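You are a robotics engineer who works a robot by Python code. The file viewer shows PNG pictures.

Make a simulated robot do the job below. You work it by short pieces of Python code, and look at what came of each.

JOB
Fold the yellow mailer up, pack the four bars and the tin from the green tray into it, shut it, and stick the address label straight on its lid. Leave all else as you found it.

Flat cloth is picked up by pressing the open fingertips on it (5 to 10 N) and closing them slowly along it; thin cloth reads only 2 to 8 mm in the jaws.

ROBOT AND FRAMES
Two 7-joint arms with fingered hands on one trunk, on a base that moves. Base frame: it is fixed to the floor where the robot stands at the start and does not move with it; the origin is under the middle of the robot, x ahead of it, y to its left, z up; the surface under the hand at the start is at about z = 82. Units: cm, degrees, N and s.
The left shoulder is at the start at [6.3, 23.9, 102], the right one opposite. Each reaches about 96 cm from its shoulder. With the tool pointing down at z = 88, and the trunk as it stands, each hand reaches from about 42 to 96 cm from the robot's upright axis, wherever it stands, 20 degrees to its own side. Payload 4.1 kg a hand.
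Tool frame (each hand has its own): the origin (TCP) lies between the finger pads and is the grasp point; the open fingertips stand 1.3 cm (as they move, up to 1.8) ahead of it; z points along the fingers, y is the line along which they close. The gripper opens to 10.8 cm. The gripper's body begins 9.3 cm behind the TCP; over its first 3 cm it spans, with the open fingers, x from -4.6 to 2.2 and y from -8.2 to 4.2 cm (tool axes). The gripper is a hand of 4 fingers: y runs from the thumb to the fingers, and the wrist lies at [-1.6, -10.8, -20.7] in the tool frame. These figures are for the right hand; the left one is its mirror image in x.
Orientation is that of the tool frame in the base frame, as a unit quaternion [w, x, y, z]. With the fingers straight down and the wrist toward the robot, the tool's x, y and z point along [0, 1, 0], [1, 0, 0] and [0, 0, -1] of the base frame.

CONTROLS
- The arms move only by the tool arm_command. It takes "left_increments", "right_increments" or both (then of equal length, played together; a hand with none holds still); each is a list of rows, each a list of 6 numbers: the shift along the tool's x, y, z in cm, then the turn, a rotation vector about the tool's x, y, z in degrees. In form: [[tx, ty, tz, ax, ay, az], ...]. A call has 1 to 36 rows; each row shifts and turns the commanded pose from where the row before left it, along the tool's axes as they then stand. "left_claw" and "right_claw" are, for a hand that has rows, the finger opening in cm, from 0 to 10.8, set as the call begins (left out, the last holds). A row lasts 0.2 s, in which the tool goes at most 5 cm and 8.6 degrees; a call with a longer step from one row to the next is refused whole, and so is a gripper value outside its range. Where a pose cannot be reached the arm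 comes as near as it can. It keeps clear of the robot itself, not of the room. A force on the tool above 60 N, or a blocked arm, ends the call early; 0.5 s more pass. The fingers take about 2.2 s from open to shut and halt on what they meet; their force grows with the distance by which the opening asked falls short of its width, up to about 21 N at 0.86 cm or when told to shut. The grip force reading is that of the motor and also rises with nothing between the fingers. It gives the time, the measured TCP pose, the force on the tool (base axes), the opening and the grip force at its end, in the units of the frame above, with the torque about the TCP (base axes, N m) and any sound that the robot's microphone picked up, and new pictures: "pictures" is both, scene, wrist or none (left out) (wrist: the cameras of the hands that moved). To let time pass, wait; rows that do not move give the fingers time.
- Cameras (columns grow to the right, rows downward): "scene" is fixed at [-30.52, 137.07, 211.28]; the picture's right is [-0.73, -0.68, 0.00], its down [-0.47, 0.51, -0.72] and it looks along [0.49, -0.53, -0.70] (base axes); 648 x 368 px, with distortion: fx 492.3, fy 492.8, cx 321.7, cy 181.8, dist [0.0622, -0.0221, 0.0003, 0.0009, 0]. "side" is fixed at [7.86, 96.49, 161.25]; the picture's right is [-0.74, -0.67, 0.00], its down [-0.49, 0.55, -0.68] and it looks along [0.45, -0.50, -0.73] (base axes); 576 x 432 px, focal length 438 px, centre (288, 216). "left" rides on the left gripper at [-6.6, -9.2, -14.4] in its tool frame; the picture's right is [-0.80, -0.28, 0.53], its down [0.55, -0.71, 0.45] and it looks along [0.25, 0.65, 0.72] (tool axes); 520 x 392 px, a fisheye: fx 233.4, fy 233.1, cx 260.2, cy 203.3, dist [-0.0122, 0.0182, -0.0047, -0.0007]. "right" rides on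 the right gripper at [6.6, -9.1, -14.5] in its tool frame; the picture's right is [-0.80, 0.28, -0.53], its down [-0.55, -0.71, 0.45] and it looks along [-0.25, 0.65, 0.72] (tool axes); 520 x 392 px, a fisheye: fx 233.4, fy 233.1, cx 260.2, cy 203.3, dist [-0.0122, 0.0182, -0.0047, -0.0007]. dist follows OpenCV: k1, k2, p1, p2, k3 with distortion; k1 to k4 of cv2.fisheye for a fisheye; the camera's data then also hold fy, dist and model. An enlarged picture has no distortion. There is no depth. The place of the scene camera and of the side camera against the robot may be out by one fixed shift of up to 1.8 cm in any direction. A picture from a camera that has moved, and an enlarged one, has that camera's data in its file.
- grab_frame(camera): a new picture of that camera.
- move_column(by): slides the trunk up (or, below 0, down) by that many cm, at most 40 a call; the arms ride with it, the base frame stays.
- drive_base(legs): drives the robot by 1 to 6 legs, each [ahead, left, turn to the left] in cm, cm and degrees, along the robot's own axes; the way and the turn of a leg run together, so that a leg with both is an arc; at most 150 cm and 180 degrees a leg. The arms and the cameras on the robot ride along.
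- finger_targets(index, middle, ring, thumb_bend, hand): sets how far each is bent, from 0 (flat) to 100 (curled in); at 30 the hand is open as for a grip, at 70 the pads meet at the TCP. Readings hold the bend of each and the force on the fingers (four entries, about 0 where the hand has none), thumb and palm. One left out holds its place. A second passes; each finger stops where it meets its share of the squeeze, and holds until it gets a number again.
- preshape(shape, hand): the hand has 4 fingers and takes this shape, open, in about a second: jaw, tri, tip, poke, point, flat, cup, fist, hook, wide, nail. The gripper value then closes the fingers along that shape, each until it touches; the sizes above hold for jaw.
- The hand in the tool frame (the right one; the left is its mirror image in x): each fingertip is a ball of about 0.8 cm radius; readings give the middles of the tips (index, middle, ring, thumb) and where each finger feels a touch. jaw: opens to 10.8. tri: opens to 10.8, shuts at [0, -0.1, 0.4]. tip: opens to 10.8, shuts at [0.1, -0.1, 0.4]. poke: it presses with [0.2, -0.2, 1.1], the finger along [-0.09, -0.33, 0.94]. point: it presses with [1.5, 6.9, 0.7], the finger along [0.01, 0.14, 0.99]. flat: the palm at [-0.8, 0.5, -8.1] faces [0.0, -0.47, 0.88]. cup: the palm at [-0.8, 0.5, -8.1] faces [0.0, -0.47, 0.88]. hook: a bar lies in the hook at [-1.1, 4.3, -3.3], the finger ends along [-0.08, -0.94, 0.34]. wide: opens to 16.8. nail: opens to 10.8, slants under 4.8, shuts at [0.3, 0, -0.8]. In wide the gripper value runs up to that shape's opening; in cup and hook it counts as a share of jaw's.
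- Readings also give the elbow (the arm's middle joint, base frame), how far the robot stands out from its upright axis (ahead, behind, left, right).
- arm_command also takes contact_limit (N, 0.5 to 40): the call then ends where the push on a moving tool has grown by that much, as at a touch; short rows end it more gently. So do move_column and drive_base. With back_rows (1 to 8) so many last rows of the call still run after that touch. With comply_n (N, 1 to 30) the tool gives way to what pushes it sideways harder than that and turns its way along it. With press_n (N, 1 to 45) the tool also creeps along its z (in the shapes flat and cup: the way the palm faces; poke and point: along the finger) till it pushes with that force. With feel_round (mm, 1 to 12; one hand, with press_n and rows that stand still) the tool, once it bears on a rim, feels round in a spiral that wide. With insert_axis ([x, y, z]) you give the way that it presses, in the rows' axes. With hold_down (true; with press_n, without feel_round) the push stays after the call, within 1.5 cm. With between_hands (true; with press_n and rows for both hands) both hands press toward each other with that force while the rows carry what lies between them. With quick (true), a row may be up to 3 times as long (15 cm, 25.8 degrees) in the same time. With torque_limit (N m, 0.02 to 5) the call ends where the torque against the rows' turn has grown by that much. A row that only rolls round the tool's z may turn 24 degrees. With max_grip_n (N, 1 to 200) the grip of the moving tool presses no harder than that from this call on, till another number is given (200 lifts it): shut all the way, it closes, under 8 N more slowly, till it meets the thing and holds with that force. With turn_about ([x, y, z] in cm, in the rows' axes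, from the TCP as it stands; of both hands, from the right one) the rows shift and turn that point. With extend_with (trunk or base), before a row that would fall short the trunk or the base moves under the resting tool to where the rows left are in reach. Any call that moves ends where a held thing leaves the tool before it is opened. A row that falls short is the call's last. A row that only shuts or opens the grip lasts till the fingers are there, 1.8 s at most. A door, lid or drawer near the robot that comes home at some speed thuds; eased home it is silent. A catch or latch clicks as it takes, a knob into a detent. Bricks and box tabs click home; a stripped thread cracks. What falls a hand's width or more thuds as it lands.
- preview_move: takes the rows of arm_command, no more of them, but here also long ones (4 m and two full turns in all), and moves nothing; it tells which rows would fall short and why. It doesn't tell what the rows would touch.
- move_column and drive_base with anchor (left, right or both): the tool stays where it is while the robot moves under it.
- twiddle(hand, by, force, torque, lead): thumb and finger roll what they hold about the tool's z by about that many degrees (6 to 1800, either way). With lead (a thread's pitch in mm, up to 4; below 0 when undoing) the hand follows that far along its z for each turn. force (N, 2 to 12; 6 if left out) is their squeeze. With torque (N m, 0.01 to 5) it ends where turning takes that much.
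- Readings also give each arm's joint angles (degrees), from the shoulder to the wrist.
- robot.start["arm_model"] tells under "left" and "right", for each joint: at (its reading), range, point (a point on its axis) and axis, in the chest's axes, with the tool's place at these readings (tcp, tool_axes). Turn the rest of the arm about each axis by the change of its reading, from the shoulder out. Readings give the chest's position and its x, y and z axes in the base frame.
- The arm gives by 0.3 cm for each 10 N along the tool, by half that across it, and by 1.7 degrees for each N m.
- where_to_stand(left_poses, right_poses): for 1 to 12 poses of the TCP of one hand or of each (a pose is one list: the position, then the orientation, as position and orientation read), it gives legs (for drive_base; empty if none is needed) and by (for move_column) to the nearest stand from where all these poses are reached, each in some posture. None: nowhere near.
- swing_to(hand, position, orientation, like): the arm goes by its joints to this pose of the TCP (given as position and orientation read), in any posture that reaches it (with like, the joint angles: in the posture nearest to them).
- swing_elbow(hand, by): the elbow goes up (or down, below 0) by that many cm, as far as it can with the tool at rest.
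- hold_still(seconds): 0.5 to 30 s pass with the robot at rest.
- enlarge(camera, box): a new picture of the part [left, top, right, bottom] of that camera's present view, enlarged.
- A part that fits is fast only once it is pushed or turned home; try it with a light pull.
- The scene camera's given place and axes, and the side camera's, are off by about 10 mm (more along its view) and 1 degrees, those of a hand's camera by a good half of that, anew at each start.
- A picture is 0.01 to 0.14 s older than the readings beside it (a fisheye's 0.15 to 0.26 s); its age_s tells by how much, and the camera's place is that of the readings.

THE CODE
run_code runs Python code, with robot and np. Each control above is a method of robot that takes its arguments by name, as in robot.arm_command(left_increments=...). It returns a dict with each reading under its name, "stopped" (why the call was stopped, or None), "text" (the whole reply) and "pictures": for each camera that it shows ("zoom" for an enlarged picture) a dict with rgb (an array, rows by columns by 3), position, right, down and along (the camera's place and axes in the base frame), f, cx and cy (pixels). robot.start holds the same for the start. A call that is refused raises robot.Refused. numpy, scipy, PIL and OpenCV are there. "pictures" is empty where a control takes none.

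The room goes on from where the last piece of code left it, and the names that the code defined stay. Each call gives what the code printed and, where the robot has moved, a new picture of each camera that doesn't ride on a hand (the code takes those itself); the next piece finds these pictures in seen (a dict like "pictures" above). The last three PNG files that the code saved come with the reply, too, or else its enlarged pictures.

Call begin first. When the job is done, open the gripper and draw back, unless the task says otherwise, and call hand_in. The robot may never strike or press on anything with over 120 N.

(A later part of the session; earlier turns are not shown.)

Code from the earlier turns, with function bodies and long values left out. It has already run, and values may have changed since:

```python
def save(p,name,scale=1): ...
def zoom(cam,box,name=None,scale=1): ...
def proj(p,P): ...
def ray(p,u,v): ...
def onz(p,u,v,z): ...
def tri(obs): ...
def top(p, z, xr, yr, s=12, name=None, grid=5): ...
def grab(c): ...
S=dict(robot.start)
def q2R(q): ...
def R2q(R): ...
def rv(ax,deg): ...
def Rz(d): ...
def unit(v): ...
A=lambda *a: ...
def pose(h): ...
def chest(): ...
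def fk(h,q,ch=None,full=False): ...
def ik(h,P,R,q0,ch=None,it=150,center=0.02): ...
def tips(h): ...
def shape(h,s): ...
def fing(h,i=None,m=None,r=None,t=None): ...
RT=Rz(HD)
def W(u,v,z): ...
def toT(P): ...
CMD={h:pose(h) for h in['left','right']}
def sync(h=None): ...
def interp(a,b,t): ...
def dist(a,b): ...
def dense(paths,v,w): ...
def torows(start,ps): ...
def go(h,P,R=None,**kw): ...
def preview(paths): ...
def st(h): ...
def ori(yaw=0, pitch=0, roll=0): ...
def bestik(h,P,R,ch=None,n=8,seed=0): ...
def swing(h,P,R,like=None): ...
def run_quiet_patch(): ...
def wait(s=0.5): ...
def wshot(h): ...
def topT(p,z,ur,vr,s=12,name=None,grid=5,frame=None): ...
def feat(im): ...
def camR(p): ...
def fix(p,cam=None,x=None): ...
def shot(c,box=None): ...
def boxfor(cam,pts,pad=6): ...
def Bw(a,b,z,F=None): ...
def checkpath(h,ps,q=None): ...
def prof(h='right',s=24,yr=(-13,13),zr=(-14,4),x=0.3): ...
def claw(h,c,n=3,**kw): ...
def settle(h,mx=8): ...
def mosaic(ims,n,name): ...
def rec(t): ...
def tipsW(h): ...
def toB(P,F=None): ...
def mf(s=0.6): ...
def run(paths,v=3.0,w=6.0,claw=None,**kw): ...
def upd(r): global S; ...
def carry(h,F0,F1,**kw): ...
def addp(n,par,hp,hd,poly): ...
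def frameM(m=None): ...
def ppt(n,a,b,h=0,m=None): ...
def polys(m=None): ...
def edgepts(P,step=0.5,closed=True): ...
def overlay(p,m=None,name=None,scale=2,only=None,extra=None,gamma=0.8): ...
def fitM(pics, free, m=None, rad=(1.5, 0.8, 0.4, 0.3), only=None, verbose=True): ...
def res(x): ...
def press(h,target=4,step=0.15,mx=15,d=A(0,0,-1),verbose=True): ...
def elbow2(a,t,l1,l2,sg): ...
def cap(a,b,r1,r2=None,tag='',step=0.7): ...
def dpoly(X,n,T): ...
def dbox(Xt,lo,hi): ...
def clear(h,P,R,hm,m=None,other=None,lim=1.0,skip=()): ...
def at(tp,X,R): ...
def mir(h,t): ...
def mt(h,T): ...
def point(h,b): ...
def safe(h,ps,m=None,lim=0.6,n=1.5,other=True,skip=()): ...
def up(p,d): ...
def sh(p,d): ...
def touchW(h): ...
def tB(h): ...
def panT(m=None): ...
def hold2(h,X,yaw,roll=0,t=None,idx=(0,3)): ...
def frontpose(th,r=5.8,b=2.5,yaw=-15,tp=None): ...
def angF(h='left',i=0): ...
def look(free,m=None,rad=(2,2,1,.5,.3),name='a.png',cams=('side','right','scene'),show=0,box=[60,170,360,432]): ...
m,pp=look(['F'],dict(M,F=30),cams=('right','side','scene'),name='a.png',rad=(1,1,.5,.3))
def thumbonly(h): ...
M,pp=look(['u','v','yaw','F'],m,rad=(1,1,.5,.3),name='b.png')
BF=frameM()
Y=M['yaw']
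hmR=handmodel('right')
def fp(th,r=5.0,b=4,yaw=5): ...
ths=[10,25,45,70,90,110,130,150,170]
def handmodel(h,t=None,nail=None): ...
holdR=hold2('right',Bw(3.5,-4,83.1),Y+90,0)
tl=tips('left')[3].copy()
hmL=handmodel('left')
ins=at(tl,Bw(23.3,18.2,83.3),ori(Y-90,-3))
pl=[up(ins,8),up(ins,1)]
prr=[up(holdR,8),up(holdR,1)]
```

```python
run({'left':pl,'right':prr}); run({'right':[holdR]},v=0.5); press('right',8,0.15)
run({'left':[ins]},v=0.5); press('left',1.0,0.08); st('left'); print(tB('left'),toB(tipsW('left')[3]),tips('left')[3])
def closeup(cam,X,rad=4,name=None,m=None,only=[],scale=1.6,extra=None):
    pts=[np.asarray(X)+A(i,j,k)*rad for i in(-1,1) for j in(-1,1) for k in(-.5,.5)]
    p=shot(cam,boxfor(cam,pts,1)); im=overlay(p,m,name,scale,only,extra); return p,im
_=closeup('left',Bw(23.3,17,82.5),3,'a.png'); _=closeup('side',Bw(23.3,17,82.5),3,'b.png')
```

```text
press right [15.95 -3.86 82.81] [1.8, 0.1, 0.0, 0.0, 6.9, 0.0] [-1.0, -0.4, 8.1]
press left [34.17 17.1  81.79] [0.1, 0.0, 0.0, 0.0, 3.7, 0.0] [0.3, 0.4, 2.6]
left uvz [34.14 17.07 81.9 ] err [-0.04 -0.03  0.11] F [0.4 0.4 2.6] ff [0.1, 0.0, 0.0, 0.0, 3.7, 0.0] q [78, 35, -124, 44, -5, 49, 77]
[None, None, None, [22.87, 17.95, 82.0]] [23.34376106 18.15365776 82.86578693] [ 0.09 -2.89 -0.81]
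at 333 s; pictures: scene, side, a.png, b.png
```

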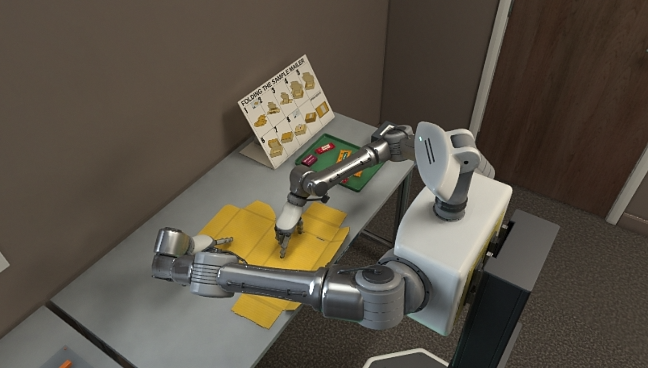

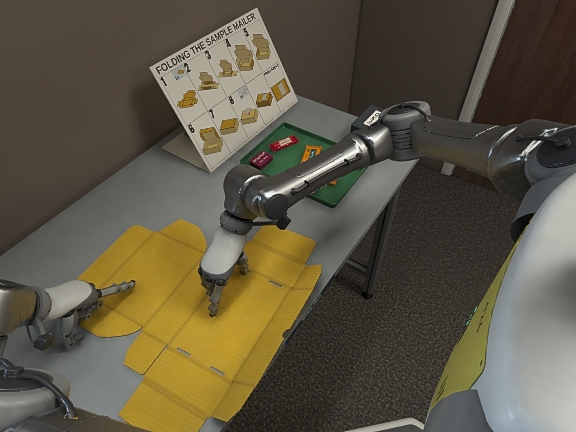

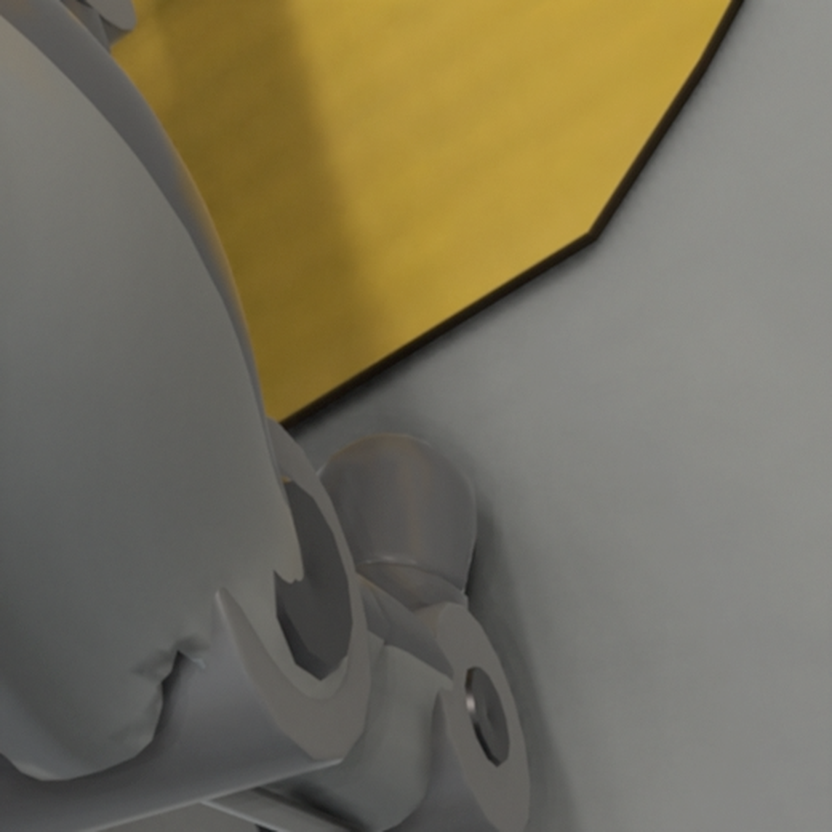

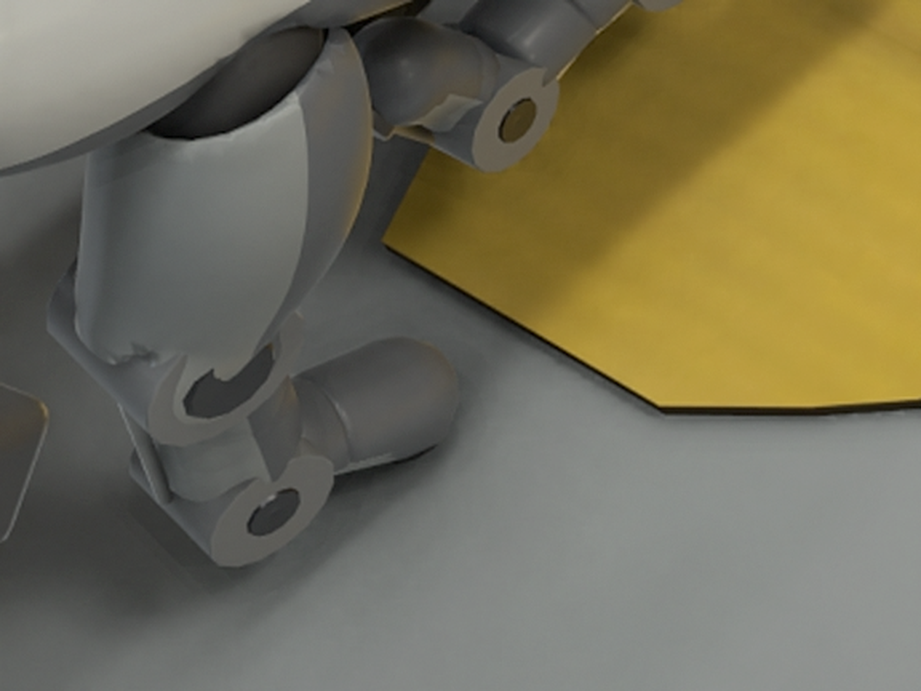

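```python
dB=-BF[1][:,1]
for k in range(9):
    go('left',CMD['left'][0]+dB*(0.5 if k<1 else 0.2),v=0.3); f=mf(0.5)
    print(np.round(toB(tipsW('left')[3]),2),tB('left')[3:],S['left_finger forces'][4],f['left'])
    if abs(f['left'][1])>4: break
_=closeup('left',Bw(23.3,16.5,82.5),3,'a.png'); _=closeup('side',Bw(23.3,16.5,82.5),3,'b.png')
```

```text
[23.39 17.88 82.95] [[22.98, 17.56, 82.0]] 4.2 [-0.42  1.65  4.37]
[23.53 17.79 83.11] [[23.15, 17.53, 82.01]] 4.3 [-0.29  1.32  4.97]
[23.45 17.54 83.09] [[23.01, 17.28, 81.97]] 4.2 [-0.41  1.15  4.05]
[23.49 17.23 83.08] [[23.07, 16.99, 81.96]] 4.4 [-0.3   1.55  4.31]
[23.53 17.04 83.11] [[23.15, 16.83, 82.0]] 4.3 [0.   1.36 4.45]
[23.47 16.93 83.03] [[23.04, 16.63, 82.13]] 3.0 [-0.52  1.42  3.86]
[23.7  16.68 82.95] [[23.28, 16.45, 82.09]] 5.2 [0.25 2.38 4.73]
[23.56 16.75 83.05] [[23.49, 16.4, 82.17]] 6.0 [0.14 2.69 5.37]
[23.67 16.69 82.91] [[23.5, 16.21, 82.09]] 7.0 [-1.27  4.77  5.53]
at 347 s; pictures: scene, side, a.png, b.png
```

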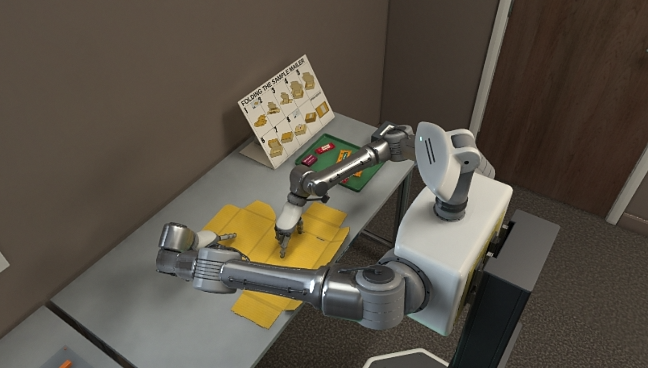

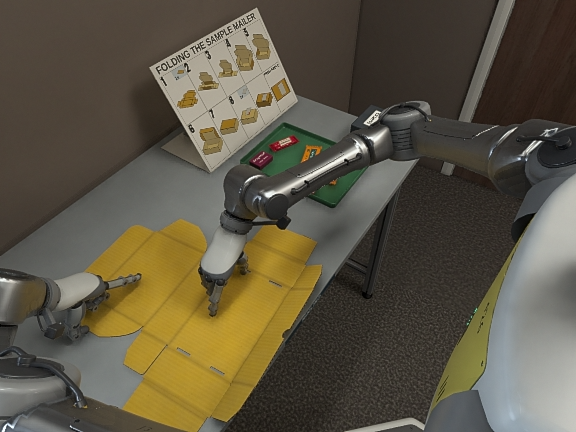

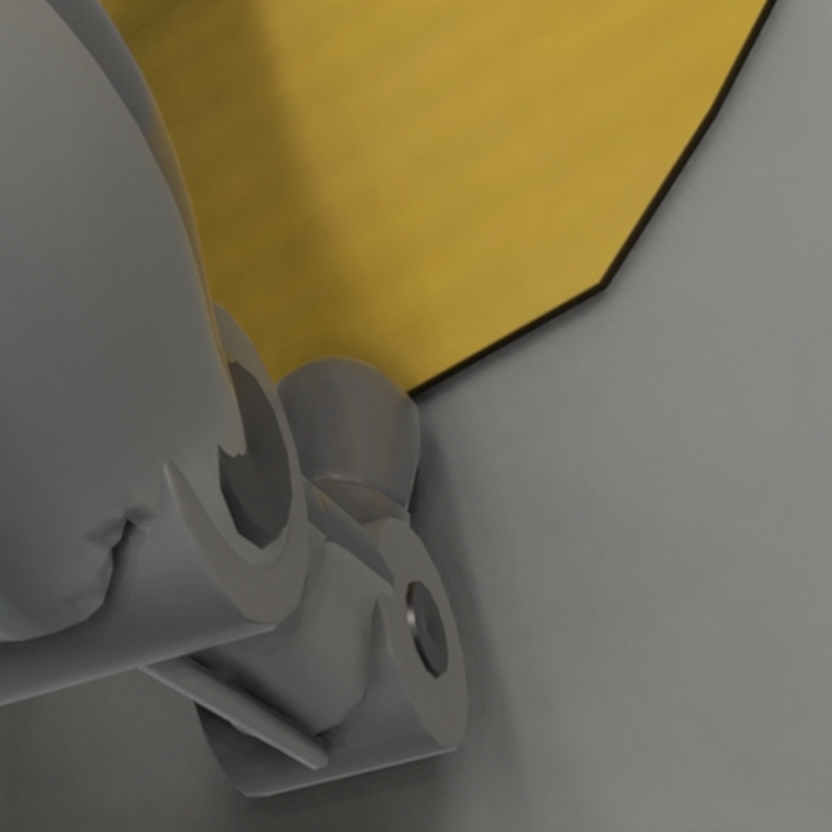

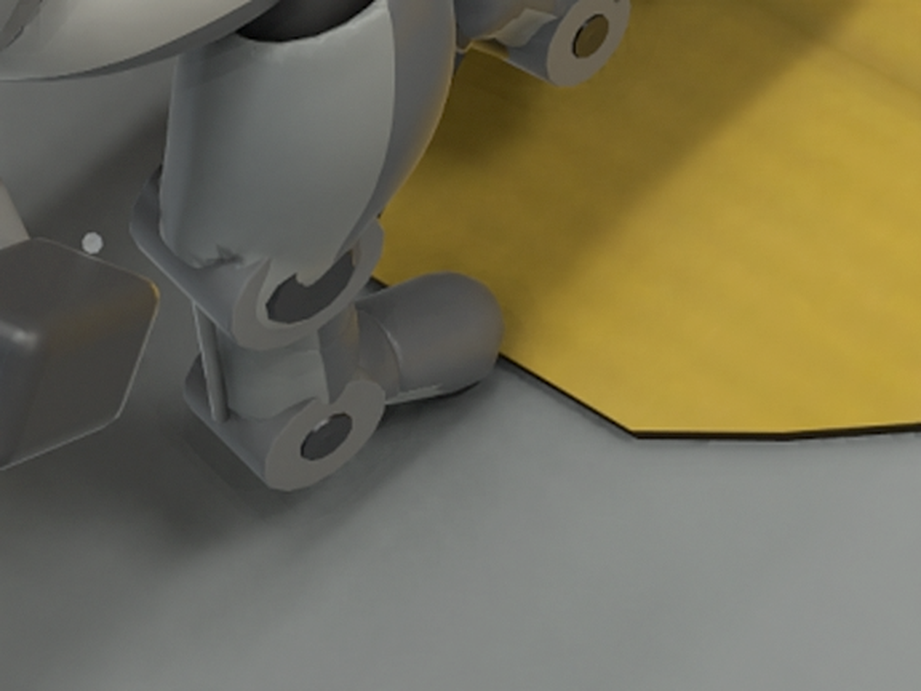

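```python
for k in range(6):
    go('left',CMD['left'][0]+A(0,0,0.3 if k<3 else 0.5),v=0.2); f=mf(0.5)
    print(np.round(toB(tipsW('left')[3]),2),tB('left')[3:],S['left_finger forces'][4],f['left'])
    if S['left_finger forces'][4]<0.2: break
_=closeup('left',Bw(23.3,16.5,83.5),4,'a.png'); _=closeup('side',Bw(23.3,16.5,83.5),5,'b.png')
```

```text
[23.67 16.62 82.96] [[23.9, 16.28, 82.12]] 3.6 [0.23 3.3  1.53]
[23.53 16.7  83.32] [[24.04, 16.31, 82.52]] 2.9 [-0.09  3.15  0.04]
[23.47 16.61 83.63] [[24.04, 16.25, 82.8]] 2.7 [-0.46  2.63 -0.36]
[23.34 16.5  84.03] [[23.92, 16.09, 83.1]] 2.6 [-0.32  2.26 -0.36]
[23.43 16.08 84.65] [] 0.1 [0.31 0.15 0.21]
at 357 s; pictures: scene, side, a.png, b.png
```

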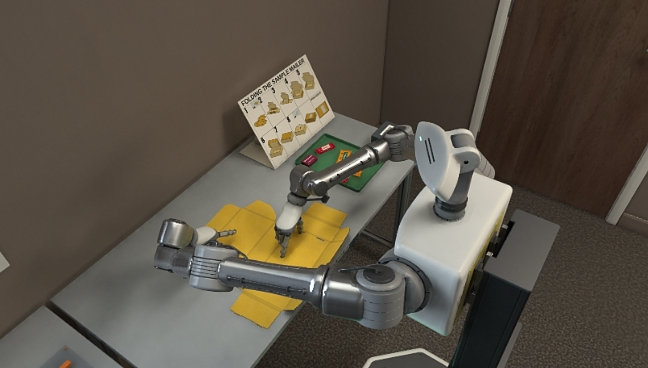

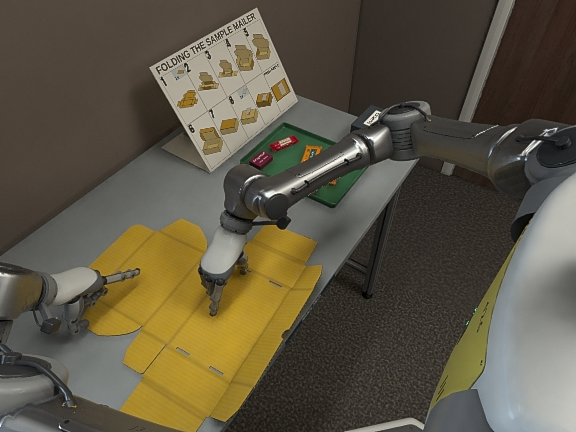

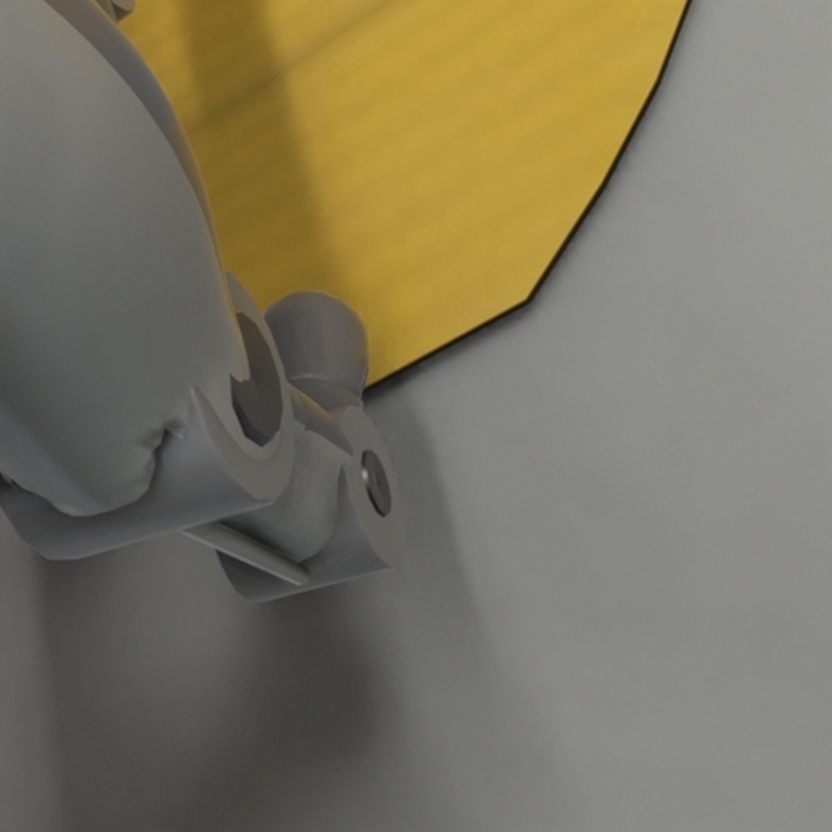

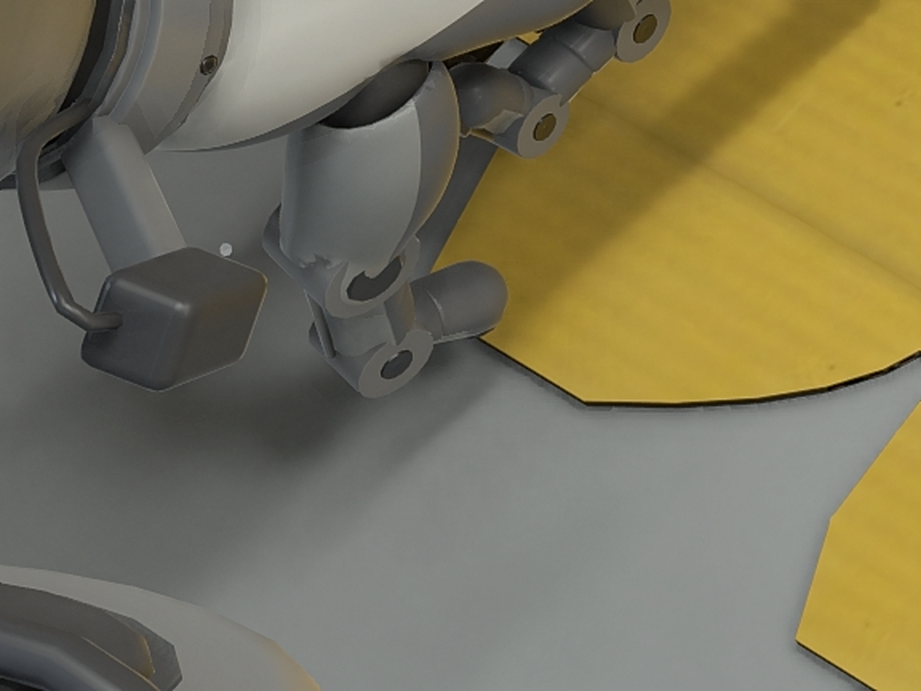

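```python
run({'left':[at(tl,Bw(23.3,19.5,84.0),ori(Y-90,10))]},v=1)
go('right',CMD['right'][0]+A(0,0,9)); settle('right')
M,pp=look(['u','v','yaw','F'],M,rad=(1,1,.5,.3),name=None); BF=frameM(); Y=M['yaw']
tR=tips('right').copy()
def lev(th,r=5.3): return hold2('right',ppt('F',-7.45-r,0,0.88,dict(M,F=th)),Y+90,0,tR)
ps=[up(lev(M['F']),6),lev(M['F']+5)]; print(safe('right',ps),preview({'right':ps}))
run({'right':ps})
for th in [M['F']-4,M['F']-10,M['F']-16]:
    run({'right':[lev(th)]},v=0.4); f=mf(); print(th,S['right_finger forces'],f['right'],tB('right'))
M0=dict(M)
m,pp=look(['u','v','yaw','F','ty','dz','B','L'],dict(M,ty=-8,dz=1,F=28),rad=(2,2,1,.5,.3),name='a.png',cams=('side','scene','left'))
```

```text
{'u': 12.47, 'v': -0.35, 'yaw': 4.76, 'F': 36.44} n 998 med 0.078
{'F:thbtip': 0.5, 'F:idxtip': 0.5} every row is in reach
right fingertips at the last pose, as now bent (base frame): [[34.0, 74.9, 86.3], [35.9, 68.7, 91.7], [37.8, 68.7, 92.6], [36.6, 63.1, 86.3]]
32.43699046217418 [0.1, 0.0, 0.0, 0.1, 0.9, 0.0] [ 0.29 -0.12  1.03] [None, None, None, [-11.78, -6.15, 85.09]]
26.43699046217418 [0.1, 0.1, 0.0, 0.0, 1.1, 0.0] [ 0.03 -0.49  1.79] [None, None, None, [-12.13, -6.6, 84.55]]
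20.43699046217418 [0.0, 0.0, 0.0, 0.0, 1.8, 0.0] [ 0.33 -0.35  1.91] [None, None, None, [-12.49, -6.4, 83.97]]
{'u': 11.94, 'v': -0.27, 'yaw': 4.01, 'F': 19.79, 'ty': -0.32, 'dz': 0.36, 'B': -0.62, 'L': -0.14} n 996 med 0.035
at 369 s; pictures: scene, side, a.png
```

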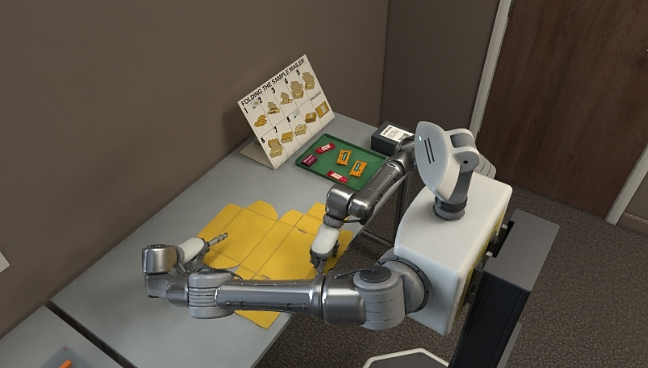

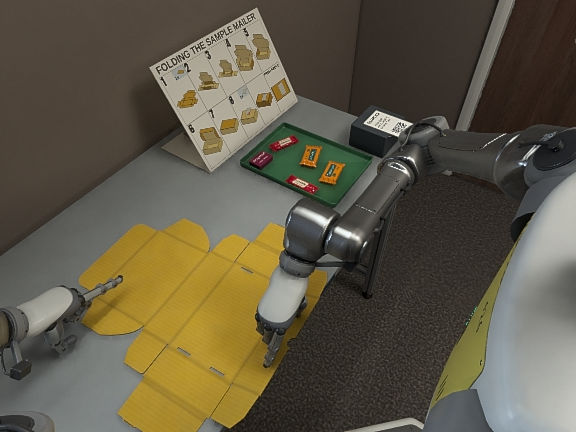

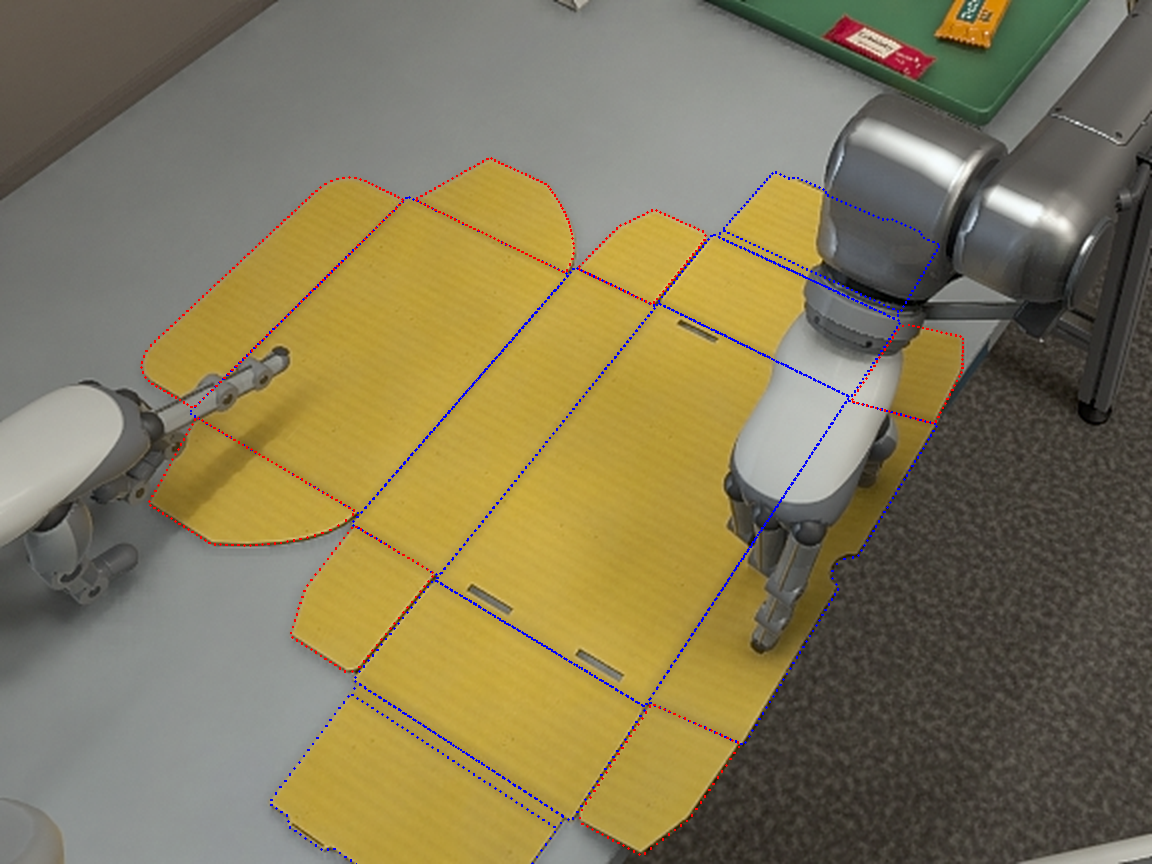

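```python
M.update(u=m['u'],v=m['v'],yaw=m['yaw']); BF=frameM(); Y=M['yaw']
for th in [14,8,3]:
    run({'right':[lev(th)]},v=0.4); f=mf(); print(th,S['right_finger forces'],f['right'],tB('right'))
m,pp=look(['u','v','yaw','F','ty','dz','B','L'],dict(M,ty=-10,dz=1.3,F=15,B=-3),rad=(3,2,2,1,.5,.3),name='a.png',cams=('side','scene','left'))
print(toB(ppt('DL',23.3,16.4,0,m)))
_=overlay(pp[2],m,'b.png')
```

```text
14 [0.1, 0.1, 0.0, 0.0, 1.6, 0.0] [ 0.61 -0.89  2.11] [None, None, None, [-12.64, -6.3, 83.49]]
8 [0.1, 0.1, 0.0, 0.0, 1.2, 0.0] [ 0.76 -0.31  1.68] [None, None, None, [-12.94, -6.56, 82.91]]
3 [0.1, 0.0, 0.1, 0.0, 1.6, 0.1] [0.47 0.33 1.63] [None, None, None, [-12.84, -6.15, 82.52]]
{'u': 10.72, 'v': 0.26, 'yaw': 2.21, 'F': -27.86, 'ty': 5.4, 'dz': 2.44, 'B': 3.45, 'L': 0.77} n 868 med 0.063
[22.58100668 16.2754106  83.45279498]
at 375 s; pictures: scene, side, a.png, b.png
```

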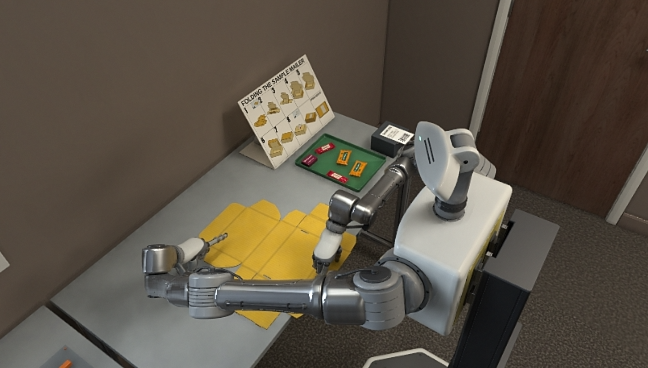

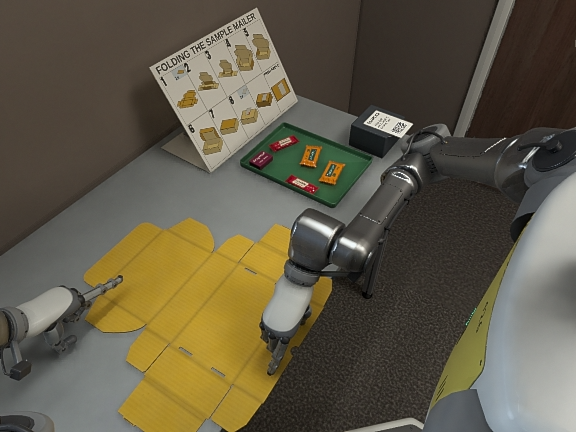

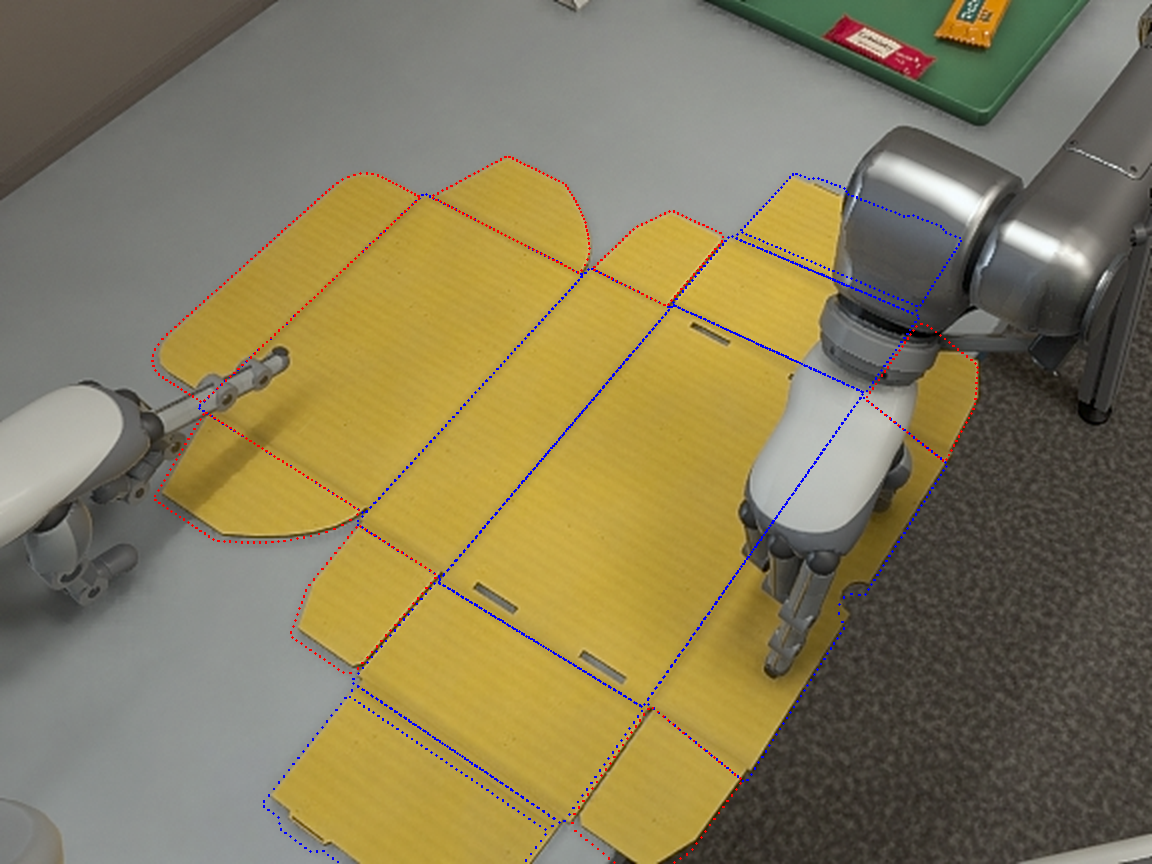

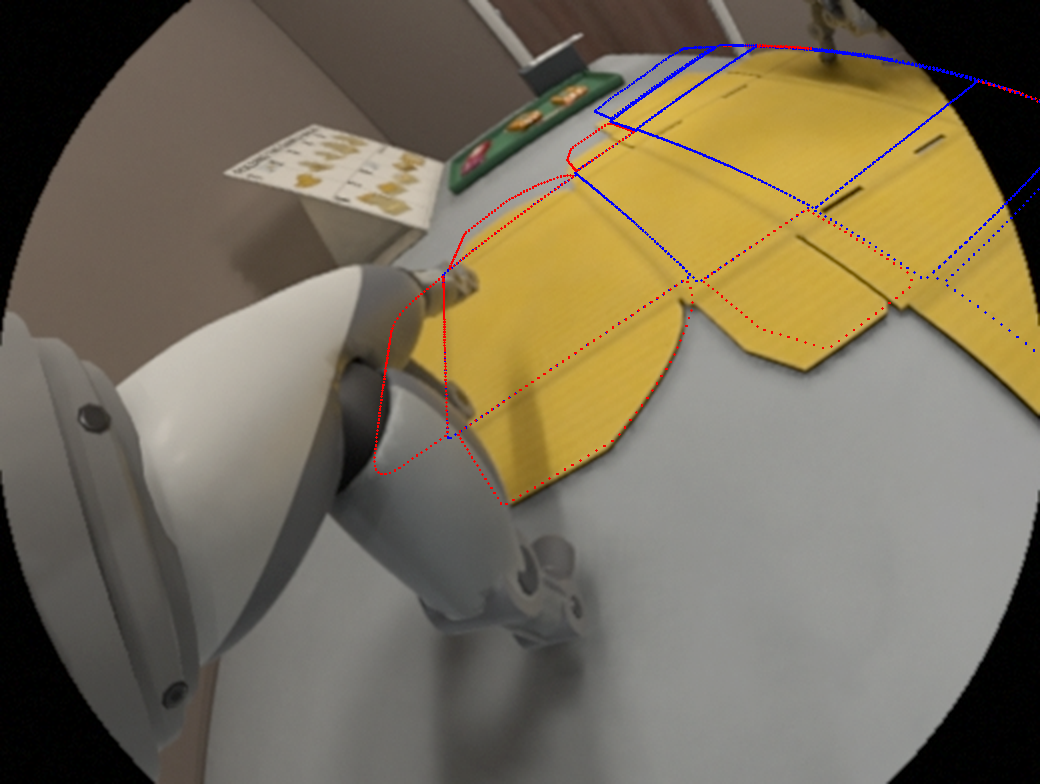

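```python
go('right',CMD['right'][0]+A(0,0,9),v=1.5); wait(1)
M,pp=look(['u','v','yaw','F'],dict(M,F=15),rad=(2,1,1,.5,.3),name='a.png',cams=('side','scene','left','right')); BF=frameM(); Y=M['yaw']
_=topT(pp[3],82.1,(-8,20),(-25,25),16,'b.png')
tr=point('right',0); hmR=handmodel('right'); print(tr)
def cl(dz,b=9): return at(tr,Bw(-13.2,b,82.0+dz),ori(Y+35,41-12))
for dz in[-1,1,3,6,8]: print(dz,checkpath('right',[cl(dz)]),clear('right',*cl(dz),hmR,M,(pose('left'),handmodel('left'))))
```

```text
{'u': 11.55, 'v': -0.54, 'yaw': 2.39, 'F': 8.77} n 1200 med 0.08
[ 1.34 10.4  -2.59]
-1 [([-24, 19, -55, 114, -40, -22, 35], np.float64(0.0), np.float64(0.0), 30, [-47.0, -33.0, 89.0])] {'F:idx': 0.7, 'F:idxtip': 0.7}
1 [([-22, 21, -57, 117, -40, -27, 37], np.float64(0.0), np.float64(0.0), 27, [-46.0, -34.0, 89.0])] {'F:idx': -0.4, 'F:idxtip': -0.8}
3 [([-20, 23, -60, 121, -40, -31, 38], np.float64(0.0), np.float64(0.0), 23, [-45.0, -36.0, 89.0])] {}
6 [([-16, 25, -63, 126, -39, -38, 40], np.float64(0.0), np.float64(0.0), 18, [-42.0, -37.0, 89.0])] {}
8 [([-14, 26, -66, 129, -39, -43, 40], np.float64(0.0), np.float64(0.0), 15, [-41.0, -38.0, 89.0])] {}
at 384 s; pictures: scene, side, a.png, b.png
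```

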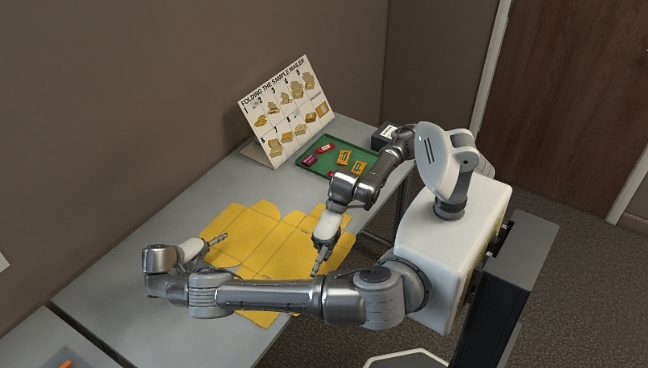

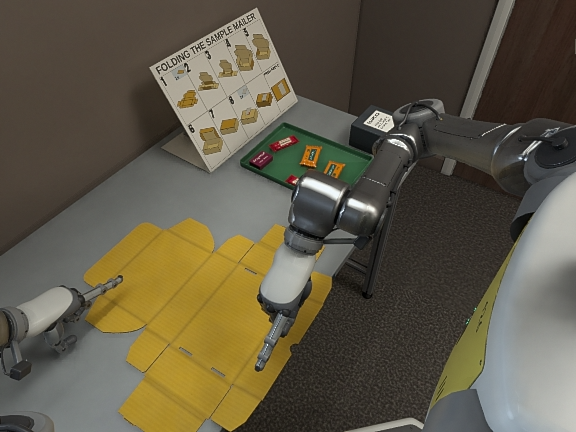

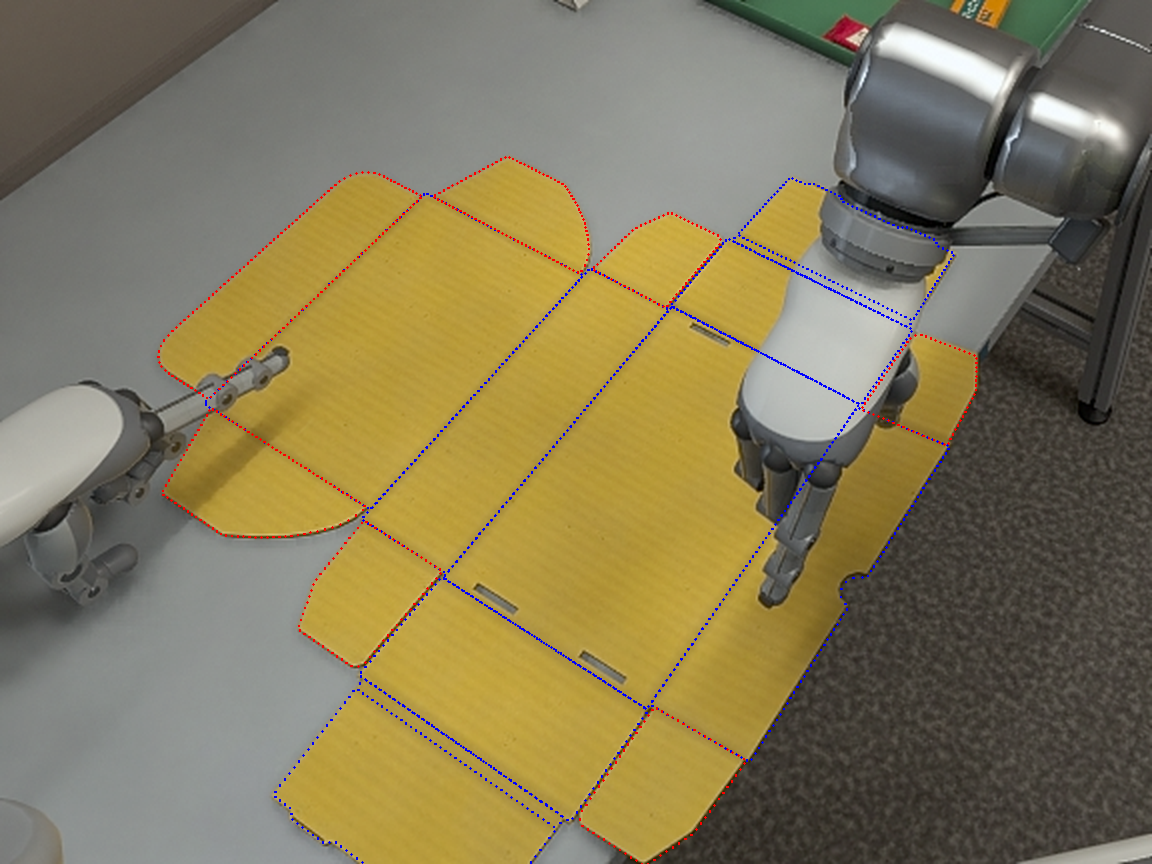

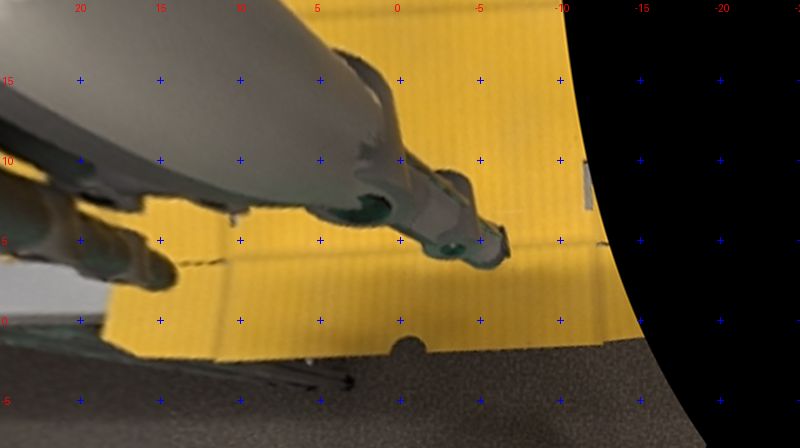

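```python
def cl(dz,b=9,a=-12.9): return at(tr,Bw(a,b,82.0+dz),ori(Y+50,41-10))
pre=sh(cl(-1.2),RT@A(-4,-1,0))
ps=[sh(up(pre,12),RT@A(2,-6,0)),pre,cl(-1.2)]
print(safe('right',ps)); t=preview({'right':ps+[cl(3),cl(8)]}); print(t)
if t.startswith('every'):
    run({'right':ps[:2]}); run({'right':ps[2:]},v=1)
    for dz in [1,3,5,7]:
        run({'right':[cl(dz,a=-12.9+0.06*dz)]},v=0.6); print(dz,S['right_finger forces'],tB('right'))
    m,pp=look(['u','v','yaw','F','ty','tx','dz','B','L'],dict(M,ty=7,tx=6,dz=4,F=14,B=3),rad=(3,2,2,1,.5,.3),name='a.png',cams=('side','scene','left','right'))
    print(toB(ppt('DL',23.3,16.4,0,m)))
    _=overlay(pp[2],m,'b.png')
```

```text
{'F:ring': 0.5, 'F:palm': 0.3}
every row is in reach
right fingertips at the last pose, as now bent (base frame): [[30.8, 77.6, 90.0], [27.3, 66.7, 87.2], [28.4, 65.3, 87.6], [28.0, 72.2, 86.8]]
1 [0.3, 0.0, 0.0, 0.0, 0.0, 0.0] [[-13.52, 7.61, 84.39], None, None, None]
3 [0.4, 0.0, 0.0, 0.0, 0.0, 0.1] [[-12.46, 8.37, 85.86], None, None, None]
5 [0.5, 0.0, 0.1, 0.1, 0.1, 0.0] [[-12.31, 9.02, 88.25], None, None, None]
7 [0.3, 0.0, 0.1, 0.0, 0.0, 0.0] [[-12.5, 9.27, 90.93], None, None, None]
{'u': 12.89, 'v': -1.21, 'yaw': 2.46, 'F': 16.98, 'ty': 6.66, 'tx': 5.73, 'dz': 3.19, 'B': -0.02, 'L': 3.38} n 1126 med 0.093
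[24.67248893 15.55958336 84.76499899]
at 394 s; pictures: scene, side, a.png, b.png
```

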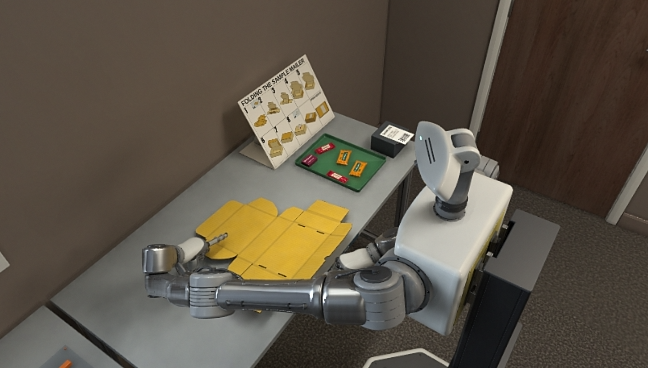

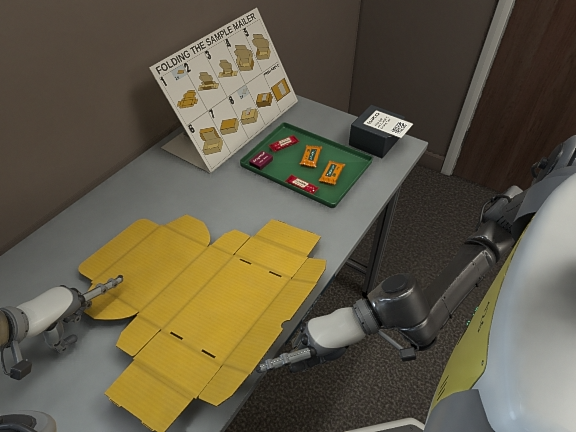

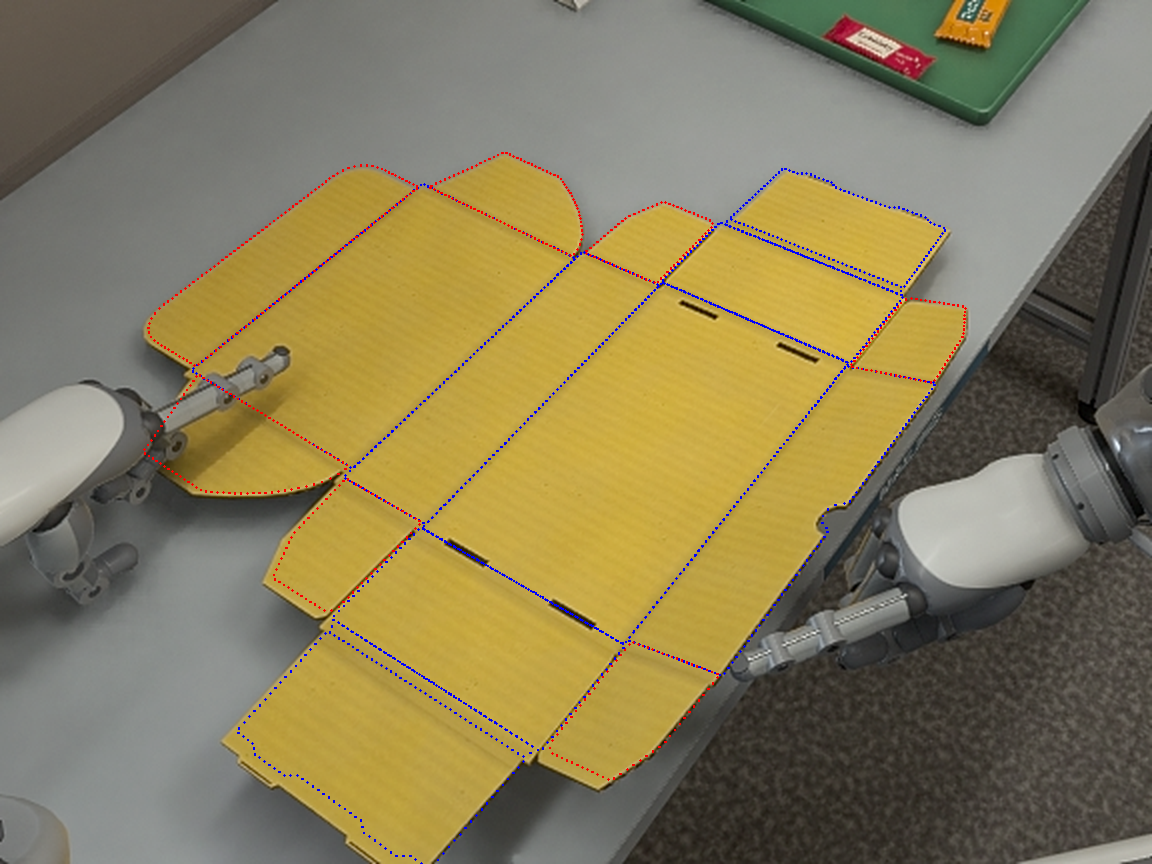

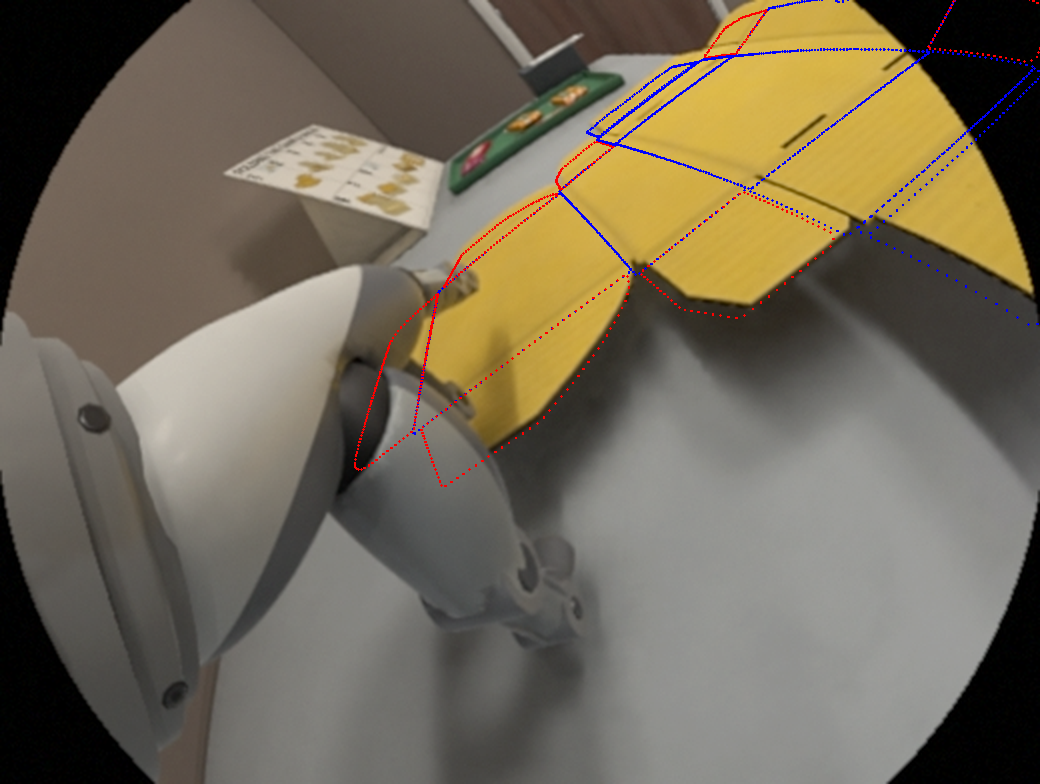

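```python
X,e=tri([(pp[0],196/2,494/2),(pp[2],540/2,416/2)]); print(toB(X),e)
X2,e=tri([(pp[0],265/2,583/2),(pp[2],752/2,303/2)]); print(toB(X2),e)
m=fitM(pp,['u','v','yaw','F','ty','tx','dz','B','L','SL','SR'],dict(m,tx=8,ty=8,dz=4.2),rad=(2,2,1,1,.5,.3)); _=overlay(pp[2],m,'b.png')
E=toB(ppt('DL',23.0,16.4,0,m)); print(E)
hmL=handmodel('left'); tl=tips('left')[3].copy()
def hk(b,z,pit=25): return at(tl,Bw(E[0],E[1]+b,z),ori(Y-90,pit))
for b in[2,0,-1,-1.6]: print(b,clear('left',*hk(b,83.9),hmL,m))
print(checkpath('left',[hk(-1.5,83.9)]))
```

```text
[21.69085675 16.05521244 85.54383646] [array([0., 0.]), array([-0.1,  0. ])]
[13.47442953 18.1015617  86.52295139] [array([ 0. , -0.1]), array([0.2, 0.1])]
{'u': 12.39, 'v': -0.29, 'yaw': 1.89, 'F': 21.61, 'ty': 7.19, 'tx': 5.16, 'dz': 3.36, 'B': 8.44, 'L': -5.78, 'SL': 1.02, 'SR': 3.28} n 1133 med 0.075
[24.08342295 16.21552247 85.46994752]
2 {'table:thb': 0.7, 'table:thbtip': 0.8}
0 {'table:thb': 0.7, 'table:thbtip': 0.8, 'DL:thbtip': 0.7}
-1 {'table:thb': 0.7, 'table:thbtip': 0.8, 'DL:thb': 0.7, 'DL:thbtip': 0.6}
-1.6 {'table:thb': 0.7, 'table:thbtip': 0.8, 'DL:thb': 0.2, 'DL:thbtip': 0.5}
[([65, 25, -106, 19, 8, 73, 62], np.float64(0.0), np.float64(0.0), 17, [4.0, 31.0, 110.0])]
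at 394 s; pictures: b.png
```

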